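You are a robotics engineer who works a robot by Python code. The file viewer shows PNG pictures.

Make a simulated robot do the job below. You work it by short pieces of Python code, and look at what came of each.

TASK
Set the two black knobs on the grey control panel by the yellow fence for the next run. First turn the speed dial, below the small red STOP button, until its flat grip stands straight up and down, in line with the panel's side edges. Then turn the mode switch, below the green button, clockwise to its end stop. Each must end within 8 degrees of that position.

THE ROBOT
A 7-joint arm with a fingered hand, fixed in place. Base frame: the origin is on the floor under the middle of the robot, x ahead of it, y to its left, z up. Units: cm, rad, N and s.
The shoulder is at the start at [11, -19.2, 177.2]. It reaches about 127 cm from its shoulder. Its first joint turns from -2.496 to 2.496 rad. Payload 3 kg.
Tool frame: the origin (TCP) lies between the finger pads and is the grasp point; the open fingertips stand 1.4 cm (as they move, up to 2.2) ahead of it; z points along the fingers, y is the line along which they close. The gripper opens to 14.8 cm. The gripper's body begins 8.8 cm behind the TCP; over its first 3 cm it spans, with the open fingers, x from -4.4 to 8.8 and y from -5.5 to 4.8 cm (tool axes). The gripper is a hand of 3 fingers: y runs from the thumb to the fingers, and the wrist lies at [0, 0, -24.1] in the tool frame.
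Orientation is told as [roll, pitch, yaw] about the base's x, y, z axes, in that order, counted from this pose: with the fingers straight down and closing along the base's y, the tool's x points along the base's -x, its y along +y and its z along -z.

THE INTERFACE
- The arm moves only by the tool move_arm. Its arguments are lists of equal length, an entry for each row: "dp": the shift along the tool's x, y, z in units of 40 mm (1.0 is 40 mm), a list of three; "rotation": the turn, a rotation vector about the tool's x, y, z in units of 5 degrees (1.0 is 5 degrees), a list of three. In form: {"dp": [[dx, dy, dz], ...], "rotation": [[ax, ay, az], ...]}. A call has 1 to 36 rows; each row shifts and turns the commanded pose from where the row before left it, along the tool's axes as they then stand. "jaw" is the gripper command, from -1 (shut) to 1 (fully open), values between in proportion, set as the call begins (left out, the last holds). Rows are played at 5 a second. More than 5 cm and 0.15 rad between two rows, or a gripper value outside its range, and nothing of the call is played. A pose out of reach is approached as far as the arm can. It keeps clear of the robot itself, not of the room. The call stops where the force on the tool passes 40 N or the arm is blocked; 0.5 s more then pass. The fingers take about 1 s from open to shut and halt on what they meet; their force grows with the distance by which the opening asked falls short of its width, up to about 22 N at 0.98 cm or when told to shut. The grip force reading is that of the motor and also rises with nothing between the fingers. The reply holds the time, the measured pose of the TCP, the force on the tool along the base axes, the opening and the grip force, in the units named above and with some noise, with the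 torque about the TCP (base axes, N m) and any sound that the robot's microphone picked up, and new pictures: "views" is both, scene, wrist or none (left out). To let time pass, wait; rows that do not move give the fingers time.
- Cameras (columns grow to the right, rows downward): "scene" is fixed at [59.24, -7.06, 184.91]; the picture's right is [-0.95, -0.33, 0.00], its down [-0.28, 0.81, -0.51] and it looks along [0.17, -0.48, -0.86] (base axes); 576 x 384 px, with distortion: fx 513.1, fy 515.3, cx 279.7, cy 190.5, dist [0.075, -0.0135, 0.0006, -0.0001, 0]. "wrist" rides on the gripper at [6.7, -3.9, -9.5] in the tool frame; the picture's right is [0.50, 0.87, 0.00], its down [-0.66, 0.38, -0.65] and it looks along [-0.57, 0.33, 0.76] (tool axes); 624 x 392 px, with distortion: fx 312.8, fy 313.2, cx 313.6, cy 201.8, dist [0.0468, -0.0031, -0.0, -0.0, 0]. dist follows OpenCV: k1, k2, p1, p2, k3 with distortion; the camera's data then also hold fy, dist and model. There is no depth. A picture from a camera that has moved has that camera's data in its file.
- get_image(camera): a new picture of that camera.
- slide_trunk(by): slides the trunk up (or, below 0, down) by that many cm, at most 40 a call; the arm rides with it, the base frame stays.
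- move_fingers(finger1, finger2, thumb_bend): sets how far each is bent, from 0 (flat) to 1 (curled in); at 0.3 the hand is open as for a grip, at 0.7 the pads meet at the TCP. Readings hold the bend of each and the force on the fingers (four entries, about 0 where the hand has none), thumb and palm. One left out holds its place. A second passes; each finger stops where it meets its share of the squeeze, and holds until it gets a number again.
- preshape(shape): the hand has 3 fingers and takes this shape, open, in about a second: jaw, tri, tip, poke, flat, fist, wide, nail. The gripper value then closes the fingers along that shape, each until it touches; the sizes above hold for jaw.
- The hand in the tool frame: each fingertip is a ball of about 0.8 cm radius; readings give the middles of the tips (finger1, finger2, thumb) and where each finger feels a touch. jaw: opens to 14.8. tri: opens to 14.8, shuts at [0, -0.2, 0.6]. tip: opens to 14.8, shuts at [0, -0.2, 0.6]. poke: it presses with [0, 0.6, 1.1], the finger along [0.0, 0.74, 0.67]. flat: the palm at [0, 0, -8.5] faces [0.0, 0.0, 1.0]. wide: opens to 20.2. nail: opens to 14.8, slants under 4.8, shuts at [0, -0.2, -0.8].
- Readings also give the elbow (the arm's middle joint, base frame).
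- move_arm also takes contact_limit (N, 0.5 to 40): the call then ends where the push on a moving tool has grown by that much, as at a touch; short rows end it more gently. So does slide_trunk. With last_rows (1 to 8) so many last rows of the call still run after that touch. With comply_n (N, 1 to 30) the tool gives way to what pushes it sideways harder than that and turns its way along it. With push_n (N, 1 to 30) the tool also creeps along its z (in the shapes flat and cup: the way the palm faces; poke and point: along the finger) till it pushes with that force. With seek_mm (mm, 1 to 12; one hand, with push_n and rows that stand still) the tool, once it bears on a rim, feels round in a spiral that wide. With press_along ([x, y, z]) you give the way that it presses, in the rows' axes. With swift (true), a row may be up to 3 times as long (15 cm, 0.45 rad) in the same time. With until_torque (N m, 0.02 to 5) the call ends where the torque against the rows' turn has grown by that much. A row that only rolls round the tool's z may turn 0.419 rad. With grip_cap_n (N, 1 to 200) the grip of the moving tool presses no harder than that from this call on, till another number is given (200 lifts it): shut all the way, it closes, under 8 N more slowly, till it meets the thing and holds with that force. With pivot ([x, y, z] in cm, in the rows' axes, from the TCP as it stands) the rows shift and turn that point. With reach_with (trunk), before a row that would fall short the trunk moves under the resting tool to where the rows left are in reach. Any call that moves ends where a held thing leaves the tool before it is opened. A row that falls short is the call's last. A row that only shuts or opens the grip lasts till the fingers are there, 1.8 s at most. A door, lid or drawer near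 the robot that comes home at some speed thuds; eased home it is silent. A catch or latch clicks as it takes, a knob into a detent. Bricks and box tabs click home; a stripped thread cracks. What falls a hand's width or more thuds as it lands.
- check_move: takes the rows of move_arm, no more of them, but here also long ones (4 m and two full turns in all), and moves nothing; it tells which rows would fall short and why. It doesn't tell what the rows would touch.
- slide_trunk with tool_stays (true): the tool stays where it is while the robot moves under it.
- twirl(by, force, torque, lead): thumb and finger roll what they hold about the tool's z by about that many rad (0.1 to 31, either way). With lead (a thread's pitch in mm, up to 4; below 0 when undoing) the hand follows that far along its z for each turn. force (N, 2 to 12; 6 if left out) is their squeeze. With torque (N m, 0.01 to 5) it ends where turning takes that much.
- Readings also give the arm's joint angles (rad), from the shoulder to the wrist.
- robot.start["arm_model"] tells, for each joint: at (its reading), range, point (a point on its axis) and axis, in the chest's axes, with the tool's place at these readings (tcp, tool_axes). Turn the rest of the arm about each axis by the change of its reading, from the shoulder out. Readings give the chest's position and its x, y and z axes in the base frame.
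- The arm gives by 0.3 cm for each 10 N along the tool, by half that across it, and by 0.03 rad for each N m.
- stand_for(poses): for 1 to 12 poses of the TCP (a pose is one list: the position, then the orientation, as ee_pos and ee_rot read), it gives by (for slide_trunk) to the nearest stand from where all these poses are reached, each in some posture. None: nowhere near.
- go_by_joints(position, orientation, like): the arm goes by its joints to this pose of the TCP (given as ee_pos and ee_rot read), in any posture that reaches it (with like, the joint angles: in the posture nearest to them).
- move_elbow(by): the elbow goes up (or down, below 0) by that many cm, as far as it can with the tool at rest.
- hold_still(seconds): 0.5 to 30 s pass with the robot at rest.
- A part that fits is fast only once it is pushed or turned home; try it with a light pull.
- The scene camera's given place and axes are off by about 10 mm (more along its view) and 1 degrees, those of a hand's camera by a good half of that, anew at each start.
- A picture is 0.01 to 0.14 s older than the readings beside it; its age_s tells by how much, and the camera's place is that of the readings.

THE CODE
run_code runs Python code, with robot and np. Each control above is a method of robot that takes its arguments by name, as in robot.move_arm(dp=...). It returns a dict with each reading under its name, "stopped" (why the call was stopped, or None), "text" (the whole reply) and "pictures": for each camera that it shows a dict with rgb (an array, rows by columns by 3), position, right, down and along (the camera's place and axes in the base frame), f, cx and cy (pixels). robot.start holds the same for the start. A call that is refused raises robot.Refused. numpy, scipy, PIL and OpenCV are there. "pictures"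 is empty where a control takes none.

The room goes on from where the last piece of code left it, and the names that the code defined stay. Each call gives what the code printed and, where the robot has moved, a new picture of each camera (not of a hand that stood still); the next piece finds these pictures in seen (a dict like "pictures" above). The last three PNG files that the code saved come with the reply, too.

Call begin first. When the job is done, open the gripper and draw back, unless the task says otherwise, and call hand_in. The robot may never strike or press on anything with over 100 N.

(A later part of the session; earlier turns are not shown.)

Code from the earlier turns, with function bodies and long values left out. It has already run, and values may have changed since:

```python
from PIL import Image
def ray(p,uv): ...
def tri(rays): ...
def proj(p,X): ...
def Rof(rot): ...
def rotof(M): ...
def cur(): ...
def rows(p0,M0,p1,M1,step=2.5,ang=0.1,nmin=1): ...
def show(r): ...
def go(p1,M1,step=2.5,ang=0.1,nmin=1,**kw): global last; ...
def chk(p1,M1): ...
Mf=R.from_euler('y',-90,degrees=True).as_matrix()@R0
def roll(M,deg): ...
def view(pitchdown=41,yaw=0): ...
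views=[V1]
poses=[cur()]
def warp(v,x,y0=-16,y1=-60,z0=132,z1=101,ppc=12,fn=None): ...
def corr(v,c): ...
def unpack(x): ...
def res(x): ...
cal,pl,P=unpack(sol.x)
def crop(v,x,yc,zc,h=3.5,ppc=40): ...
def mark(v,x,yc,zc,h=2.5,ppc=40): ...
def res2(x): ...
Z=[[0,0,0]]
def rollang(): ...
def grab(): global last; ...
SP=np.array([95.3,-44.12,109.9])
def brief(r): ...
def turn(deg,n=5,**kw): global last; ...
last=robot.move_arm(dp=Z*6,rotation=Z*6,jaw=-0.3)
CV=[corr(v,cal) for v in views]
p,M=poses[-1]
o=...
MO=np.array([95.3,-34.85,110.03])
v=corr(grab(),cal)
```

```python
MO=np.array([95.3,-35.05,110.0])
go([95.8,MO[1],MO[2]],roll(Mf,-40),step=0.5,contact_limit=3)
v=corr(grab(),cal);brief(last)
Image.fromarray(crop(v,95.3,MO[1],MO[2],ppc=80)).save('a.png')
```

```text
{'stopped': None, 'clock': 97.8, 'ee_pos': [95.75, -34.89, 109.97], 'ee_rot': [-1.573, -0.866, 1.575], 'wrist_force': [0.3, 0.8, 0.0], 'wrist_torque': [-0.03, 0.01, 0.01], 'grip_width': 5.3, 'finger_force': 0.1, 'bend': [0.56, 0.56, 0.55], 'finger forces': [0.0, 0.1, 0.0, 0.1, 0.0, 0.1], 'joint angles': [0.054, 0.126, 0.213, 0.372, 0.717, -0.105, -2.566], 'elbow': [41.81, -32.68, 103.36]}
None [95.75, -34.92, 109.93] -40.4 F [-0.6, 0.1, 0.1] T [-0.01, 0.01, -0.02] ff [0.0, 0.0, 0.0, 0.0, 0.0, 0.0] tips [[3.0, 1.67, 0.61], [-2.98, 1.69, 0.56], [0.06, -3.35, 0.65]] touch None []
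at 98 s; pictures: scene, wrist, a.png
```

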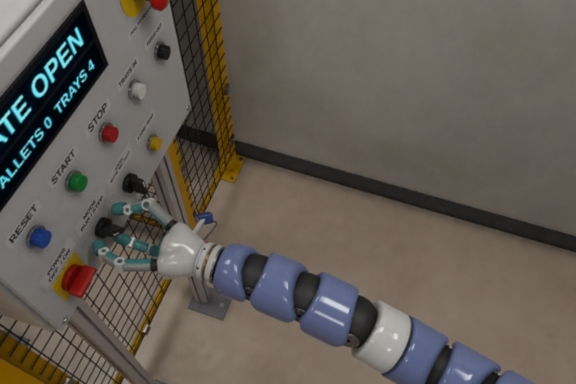

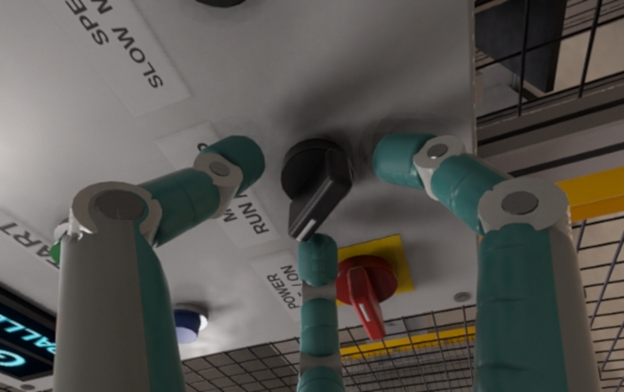

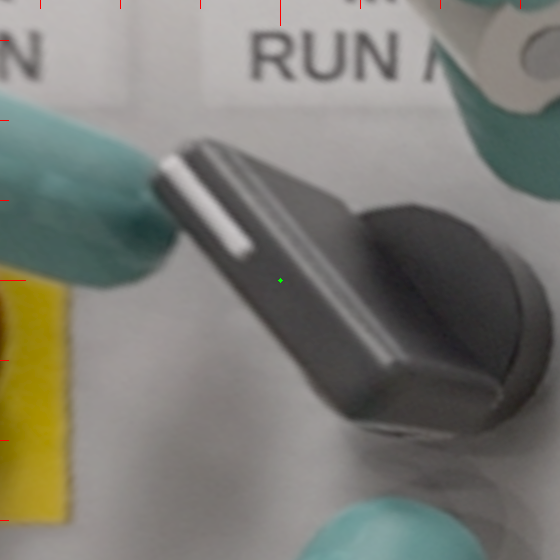

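```python
last=robot.move_arm(dp=Z*10,rotation=Z*10,jaw=-1,grip_cap_n=7);brief(last)
last=robot.move_arm(dp=Z*3,rotation=Z*3,jaw=-1,grip_cap_n=11);brief(last)
if last.get('touch') and len(last['touch'])==3:
  for k in range(3):
    turn(10,until_torque=0.4)
    if last['stopped']:break
v=corr(robot.get_image(camera='wrist')['pictures']['wrist'],cal)
Image.fromarray(crop(v,95.3,MO[1],MO[2],ppc=80)).save('a.png')
```

```text
None [95.78, -34.87, 109.88] -40.4 F [1.2, 2.0, 0.6] T [0.01, 0.01, 0.03] ff [4.8, 4.6, 0.1, 0.0, 6.9, 0.1] tips [[1.45, 0.97, 0.5], [-1.49, 1.0, 0.53], [0.02, -1.14, 0.5]] touch [[1.48, 0.39, 0.41], [-1.5, 0.45, 0.42], [-0.06, -0.63, 0.49]] []
None [95.79, -34.85, 109.87] -40.4 F [0.2, 3.3, -0.4] T [0.01, 0.01, 0.04] ff [7.2, 7.1, 0.0, 0.0, 11.0, 0.0] tips [[1.52, 0.98, 0.41], [-1.49, 0.95, 0.28], [0.02, -1.14, 0.5]] touch [[1.47, 0.37, 0.38], [-1.51, 0.4, 0.46], [-0.1, -0.68, 0.57]] []
None [95.63, -34.87, 109.98] -30.3 F [-0.9, 2.8, -0.1] T [-0.07, -0.01, 0.01] ff [6.6, 9.3, 0.0, 0.1, 12.3, 0.0] tips [[1.65, 0.84, 0.38], [-1.45, 1.1, 0.39], [0.02, -1.14, 0.5]] touch [[1.53, 0.29, 0.39], [-1.52, 0.51, 0.41], [0.02, -0.68, 0.48]] []
None [95.6, -34.86, 109.95] -20.3 F [1.1, 2.5, 0.4] T [-0.03, 0.0, -0.01] ff [7.2, 8.2, 0.0, 0.0, 12.9, 0.0] tips [[1.52, 0.86, 0.55], [-1.49, 0.95, 0.47], [0.02, -1.14, 0.5]] touch [[1.48, 0.35, 0.49], [-1.55, 0.44, 0.49], [-0.01, -0.75, 0.59]] []
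None [95.73, -34.97, 109.96] -10.2 F [0.2, 2.2, 0.2] T [-0.02, -0.01, 0.0] ff [6.9, 8.2, 0.1, 0.1, 12.8, 0.1] tips [[1.52, 0.86, 0.55], [-1.51, 0.89, 0.49], [0.03, -1.26, 0.51]] touch [[1.53, 0.29, 0.43], [-1.51, 0.46, 0.58], [-0.03, -0.8, 0.53]] []
at 107 s; pictures: scene, wrist, a.png
```

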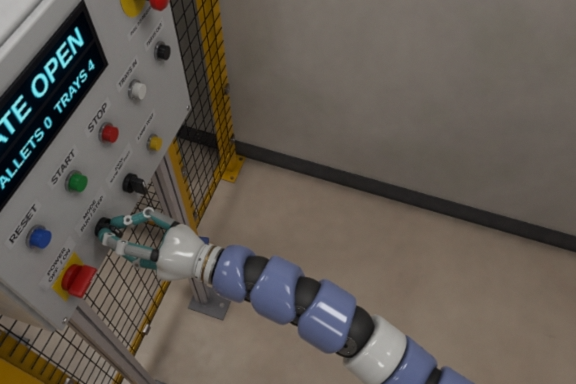

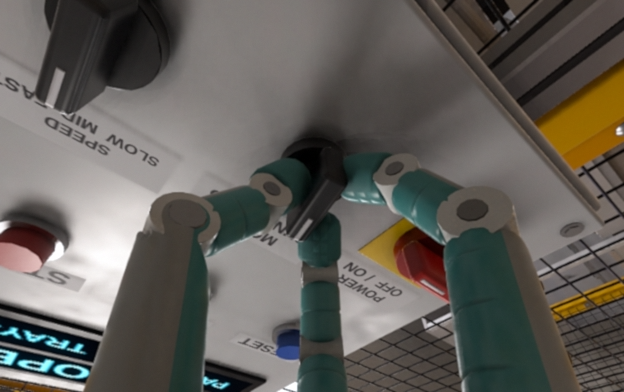

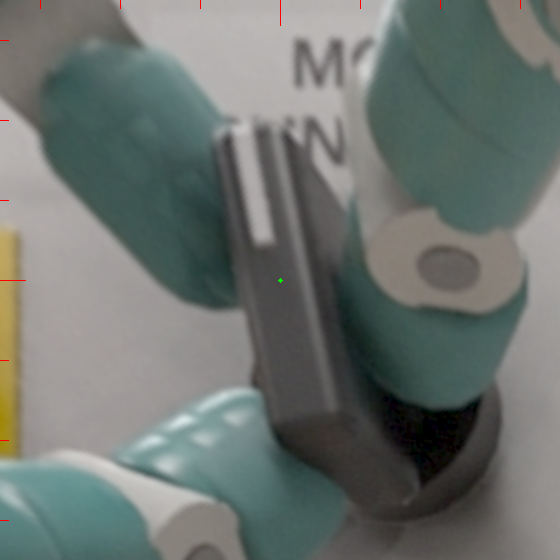

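```python
for k in range(4):
    turn(10,until_torque=0.3)
    if last['stopped']:break
if not last['stopped']:
  for k in range(6):
    turn(3,n=3,until_torque=0.2)
    tq=np.mean([robot.hold_still(seconds=0.5)['wrist_torque'][0] for _ in range(2)]);print('   torque',tq)
    if last['stopped'] or abs(tq)>0.12:break
v=corr(grab(),cal);brief(last)
Image.fromarray(crop(v,95.3,MO[1],MO[2],ppc=80)).save('a.png')
```

```text
None [95.66, -34.73, 110.02] -0.4 F [1.0, -1.0, -1.0] T [-0.03, -0.03, -0.03] ff [5.9, 7.3, 0.0, 0.1, 14.2, 0.0] tips [[1.53, 0.78, 0.4], [-1.54, 0.85, 0.43], [0.02, -1.24, 0.63]] touch [[1.52, 0.3, 0.45], [-1.45, 0.33, 0.38], [0.03, -0.89, 0.62]] []
None [95.67, -34.75, 110.02] 9.5 F [-0.1, 1.9, 2.1] T [-0.03, -0.01, -0.01] ff [6.9, 7.8, 0.0, 0.0, 13.0, 0.0] tips [[1.53, 0.78, 0.4], [-1.5, 0.83, 0.52], [0.02, -1.28, 0.46]] touch [[1.5, 0.35, 0.51], [-1.52, 0.27, 0.53], [0.07, -0.77, 0.44]] []
None [95.69, -34.77, 110.06] 19.7 F [-2.1, 3.4, 2.6] T [-0.01, -0.01, 0.02] ff [7.4, 8.5, 0.2, 0.1, 12.2, 0.1] tips [[1.51, 0.86, 0.31], [-1.5, 0.83, 0.52], [0.02, -1.28, 0.46]] touch [[1.47, 0.28, 0.53], [-1.39, 0.38, 0.55], [-0.02, -0.79, 0.49]] []
None [95.67, -34.74, 110.04] 29.8 F [2.3, -1.8, 2.1] T [0.0, -0.02, 0.03] ff [7.0, 7.0, 0.0, 0.0, 14.0, 0.1] tips [[1.34, 0.86, 0.42], [-1.5, 0.83, 0.52], [0.02, -1.28, 0.46]] touch [[1.41, 0.24, 0.34], [-1.49, 0.31, 0.52], [0.03, -0.8, 0.46]] []
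None [95.67, -34.72, 109.96] 32.9 F [1.1, -0.6, 1.5] T [0.06, -0.01, -0.04] ff [6.3, 4.3, 0.0, 0.1, 10.3, 0.1] tips [[1.01, 0.99, 0.33], [-0.99, 0.87, 0.29], [0.02, -1.28, 0.46]] touch [[1.17, 0.54, 0.26], [-1.0, 0.2, 0.32], [-0.1, -0.85, 0.5]] ['heard: click']
   torque 0.04
None [95.66, -34.74, 110.04] 36.0 F [0.3, 1.6, 0.2] T [0.05, 0.04, -0.03] ff [8.6, 5.5, 0.0, 0.0, 13.1, 0.0] tips [[1.2, 0.94, 0.33], [-1.09, 0.83, 0.31], [0.02, -1.28, 0.46]] touch [[1.23, 0.47, 0.25], [-1.09, 0.23, 0.26], [-0.02, -0.78, 0.56]] []
   torque 0.035
None [95.66, -34.7, 110.06] 38.9 F [-0.8, -1.4, 1.3] T [-0.07, -0.02, -0.03] ff [7.2, 6.2, 0.0, 0.0, 13.5, 0.0] tips [[1.2, 0.94, 0.33], [-1.09, 0.83, 0.31], [0.02, -1.28, 0.46]] touch [[1.18, 0.22, 0.33], [-1.12, 0.29, 0.32], [-0.01, -0.79, 0.5]] []
   torque 0.0
None [95.65, -34.73, 110.06] 41.7 F [1.6, 1.9, 3.3] T [-0.05, -0.04, -0.05] ff [7.2, 7.8, 0.0, 0.0, 12.6, 0.0] tips [[1.27, 0.8, 0.34], [-1.14, 0.95, 0.32], [0.02, -1.28, 0.46]] touch [[1.22, 0.31, 0.27], [-1.17, 0.28, 0.25], [-0.03, -0.88, 0.53]] []
   torque -0.05500000000000001
None [95.66, -34.73, 110.07] 44.7 F [1.7, -0.7, 2.1] T [-0.11, 0.0, -0.05] ff [5.7, 9.0, 0.0, 0.1, 13.7, 0.0] tips [[1.27, 0.8, 0.34], [-1.14, 0.95, 0.32], [0.02, -1.28, 0.46]] touch [[1.18, 0.15, 0.34], [-1.17, 0.37, 0.24], [0.01, -0.86, 0.51]] []
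   torque -0.115
None [95.68, -34.75, 110.09] 47.5 F [0.7, -0.6, 4.0] T [-0.1, -0.01, 0.01] ff [5.6, 9.8, 0.0, 0.1, 13.9, 0.0] tips [[1.28, 0.75, 0.31], [-1.04, 0.98, 0.37], [0.02, -1.28, 0.46]] touch [[1.2, 0.11, 0.35], [-1.12, 0.42, 0.3], [0.08, -0.8, 0.56]] []
   torque -0.12
None [95.69, -34.75, 110.09] 47.6 F [0.4, -1.2, 4.2] T [-0.13, 0.01, -0.05] ff [5.6, 9.8, 0.0, 0.0, 13.9, 0.0] tips [[1.28, 0.75, 0.31], [-1.04, 0.98, 0.37], [0.02, -1.28, 0.46]] touch [[1.18, 0.12, 0.36], [-1.14, 0.38, 0.3], [0.09, -0.83, 0.49]] []
at 125 s; pictures: scene, wrist, a.png
```

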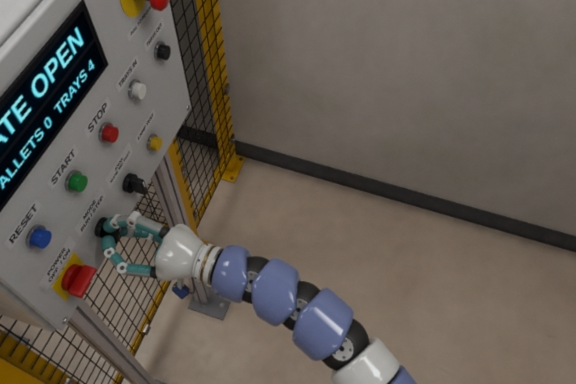

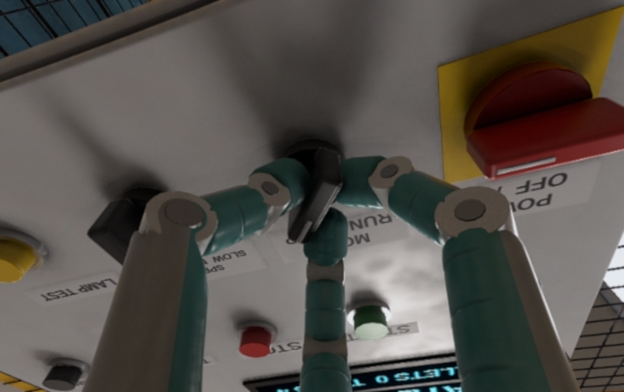

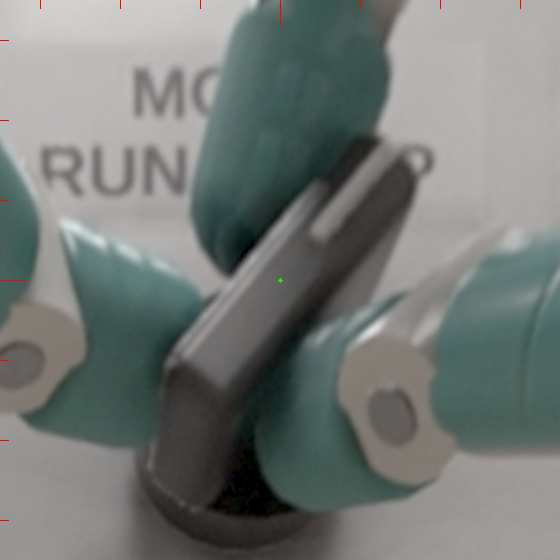

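```python
c0=crop(v,95.3,MO[1],MO[2],ppc=70)
turn(3,n=3,until_torque=0.1)
print(np.mean([robot.hold_still(seconds=0.5)['wrist_torque'][0] for _ in range(3)]))
v=corr(grab(),cal);c1=crop(v,95.3,MO[1],MO[2],ppc=70)
turn(42-rollang()[0],n=5)
v=corr(grab(),cal);c2=crop(v,95.3,MO[1],MO[2],ppc=70)
Image.fromarray(np.hstack([c0,c1,c2])).save('a.png')
```

```text
None [95.77, -34.87, 110.16] 50.6 F [1.2, -1.4, 0.6] T [-0.17, 0.0, -0.03] ff [4.3, 10.0, 0.1, 0.1, 14.6, 0.1] tips [[1.34, 0.54, 0.26], [-1.04, 0.98, 0.37], [0.02, -1.28, 0.46]] touch [[1.19, 0.08, 0.29], [-0.97, 0.53, 0.3], [0.07, -0.86, 0.53]] []
-0.15666666666666665
None [95.77, -34.84, 110.17] 42.3 F [-1.0, 3.4, -5.0] T [0.01, 0.05, -0.02] ff [6.2, 6.7, 0.1, 0.1, 13.9, 0.0] tips [[1.18, 0.86, 0.22], [-1.13, 0.75, 0.31], [-0.01, -1.34, 0.53]] touch [[1.21, 0.18, 0.31], [-1.02, 0.3, 0.36], [-0.03, -0.93, 0.49]] []
at 130 s; pictures: scene, wrist, a.png
```

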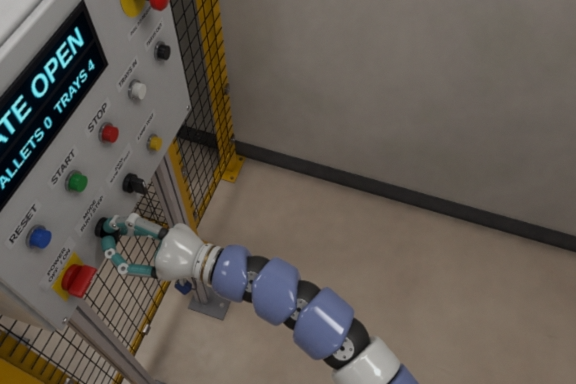

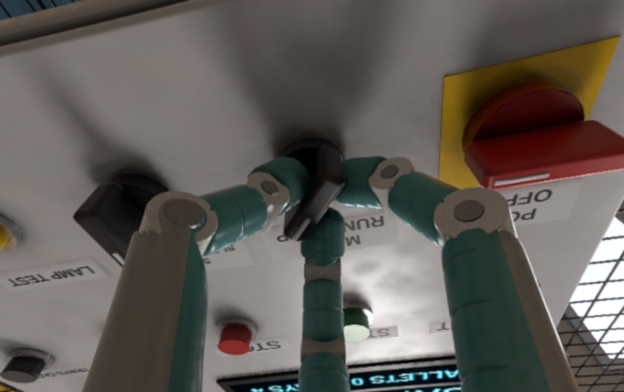

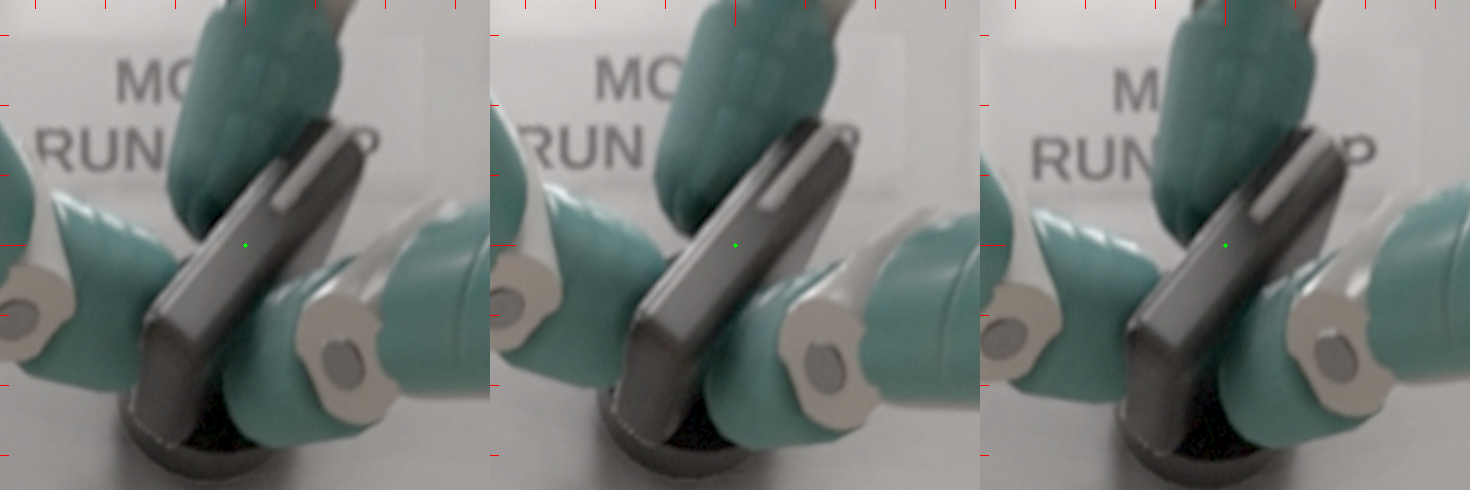

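```python
last=robot.move_arm(dp=Z*6,rotation=Z*6,jaw=-0.3);brief(last)
p,M=cur()
go([84,p[1],p[2]],M,step=0.8)
t=chk([80,-40,111],view());print(t)
go([80,-40,111],view(),step=1,ang=0.07,jaw=1)
v=corr(grab(),cal)
print(mark(v,95.3,SP[1],SP[2]),mark(v,95.3,MO[1],MO[2]))
Image.fromarray(np.hstack([crop(v,95.3,MO[1],MO[2],ppc=70),crop(v,95.3,SP[1],SP[2],ppc=70)])).save('a.png')
Image.fromarray(np.hstack([warp(corr(views[0],cal),98.75,ppc=16),warp(v,98.75,ppc=16)])).save('b.png')
```

```text
None [95.75, -34.89, 110.13] 42.2 F [-0.1, 0.4, -0.4] T [0.02, 0.03, -0.04] ff [0.1, 0.0, 0.0, 0.1, 0.0, 0.1] tips [[2.85, 1.72, 0.61], [-2.87, 1.74, 0.56], [0.04, -3.44, 0.6]] touch None []
{'stopped': None, 'clock': 136.4, 'ee_pos': [84.12, -34.76, 110.28], 'ee_rot': [1.569, -0.834, -1.576], 'wrist_force': [0.3, 0.6, 0.2], 'wrist_torque': [0.0, -0.02, -0.01], 'grip_width': 5.28, 'finger_force': 0.1, 'bend': [0.56, 0.56, 0.56], 'finger forces': [0.1, 0.0, 0.0, 0.1, 0.1, 0.0], 'joint angles': [0.552, 0.024, -0.271, 0.487, 0.593, -0.276, -1.864], 'elbow': [35.64, -19.43, 101.38]}
every row is in reach
fingertips at the last pose, as now bent (base frame): [[79.2, -37.1, 109.2], [82.5, -40.0, 113.1], [79.2, -43.0, 109.2]]
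{'stopped': None, 'clock': 139.1, 'ee_pos': [79.8, -40.21, 110.97], 'ee_rot': [0.528, -0.716, -0.72], 'wrist_force': [0.2, -0.2, 0.3], 'wrist_torque': [0.01, 0.0, 0.01], 'grip_width': 14.75, 'finger_force': 0.1, 'bend': [0.3, 0.3, 0.3], 'finger forces': [0.0, 0.1, 0.0, 0.1, 0.1, 0.1], 'joint angles': [0.492, 0.127, -0.199, 0.574, 0.005, -0.637, -1.543], 'elbow': [43.34, -27.62, 111.53]}
None (array([ 95.3  , -35.687, 110.909]), np.float64(40.25471003518359))
at 140 s; pictures: scene, wrist, a.png, b.png
```

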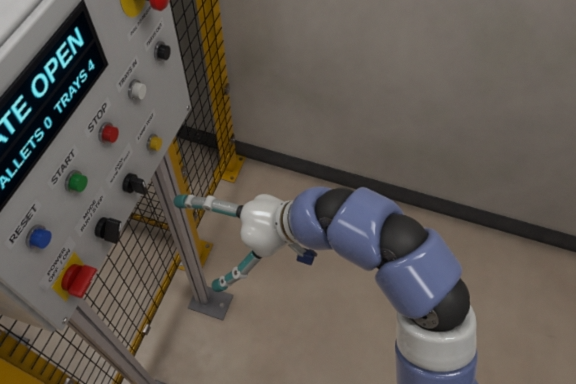

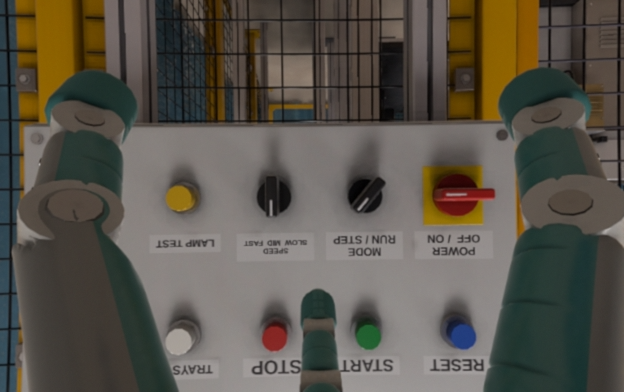

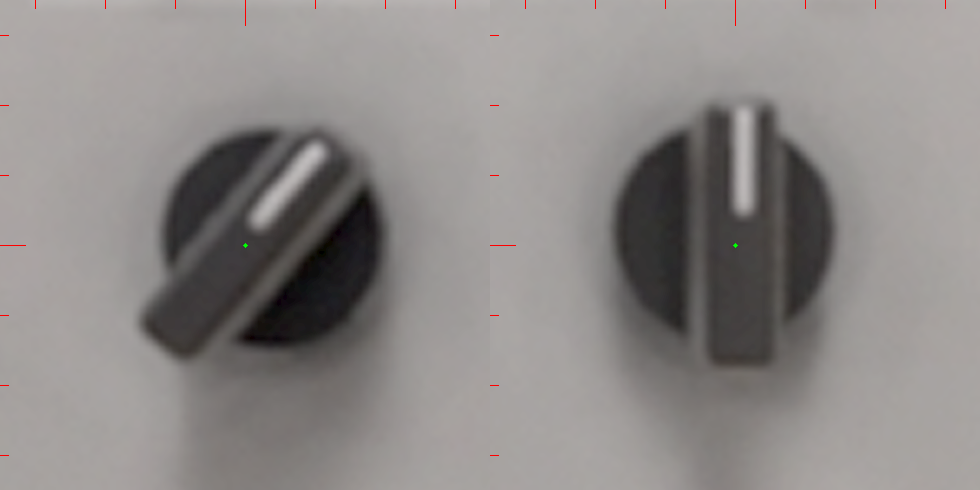

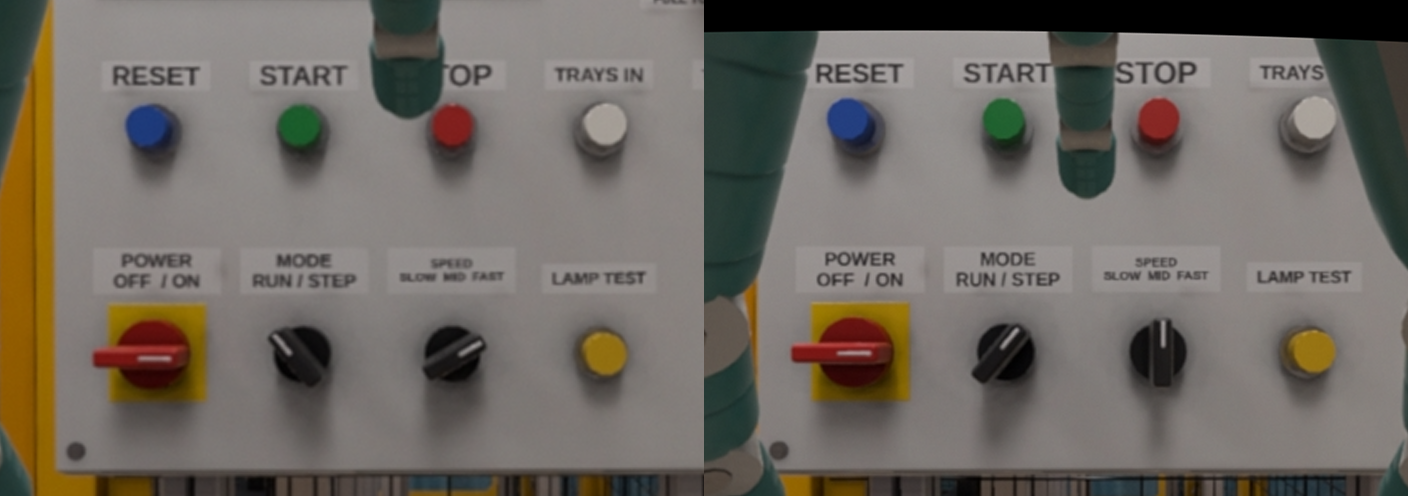

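```python
t=chk([73,-41,112],view());print(t)
if t.startswith('every'): go([73,-41,112],view(),step=1.5)
robot.hold_still(seconds=2)
v=corr(grab(),cal)
Image.fromarray(warp(v,98.75,ppc=20)).save('a.png')
```

```text
every row is in reach
fingertips at the last pose, as now bent (base frame): [[70.9, -33.7, 108.4], [79.0, -40.8, 117.7], [70.9, -47.9, 108.4]]
{'stopped': None, 'clock': 141.2, 'ee_pos': [73.4, -40.76, 112.08], 'ee_rot': [0.521, -0.712, -0.719], 'wrist_force': [0.0, -0.7, 0.0], 'wrist_torque': [0.01, 0.01, 0.03], 'grip_width': 14.75, 'finger_force': 0.0, 'bend': [0.3, 0.3, 0.3], 'finger forces': [0.1, 0.1, 0.1, 0.0, 0.1, 0.0], 'joint angles': [0.538, 0.096, -0.119, 0.632, 0.208, -0.686, -1.438], 'elbow': [38.69, -30.79, 110.34]}
at 144 s; pictures: scene, wrist, a.png
```

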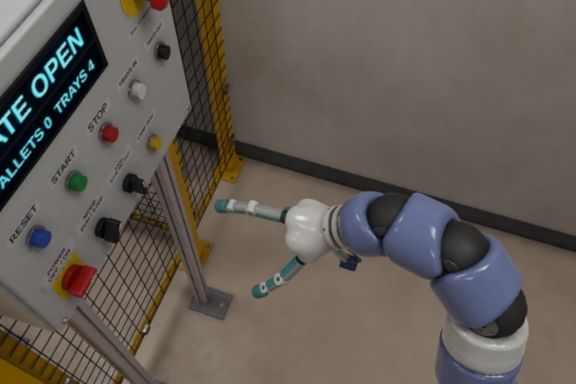

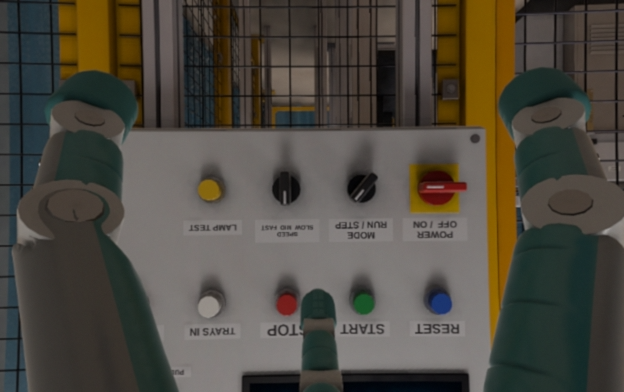

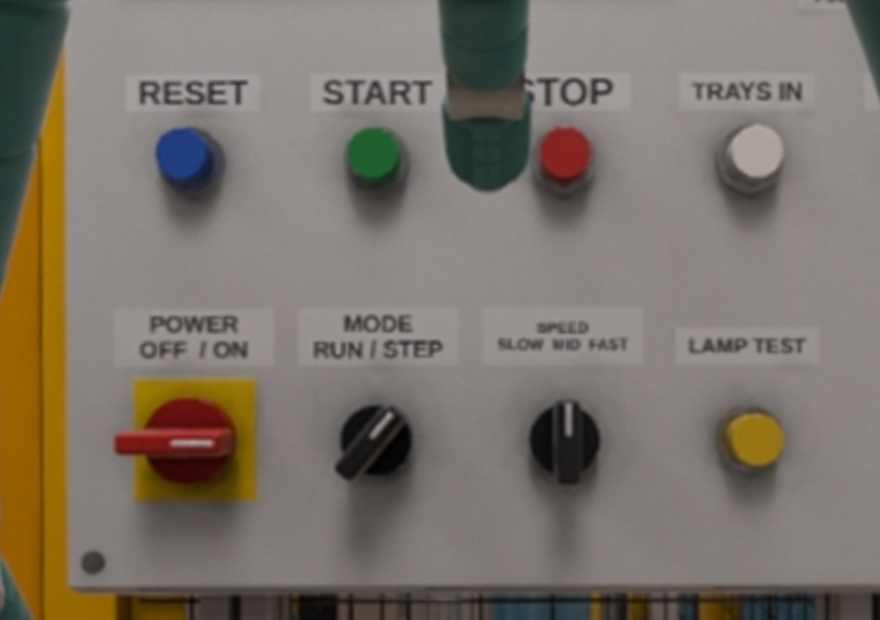

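Request:
hand_in()

```text
Handed in.
```

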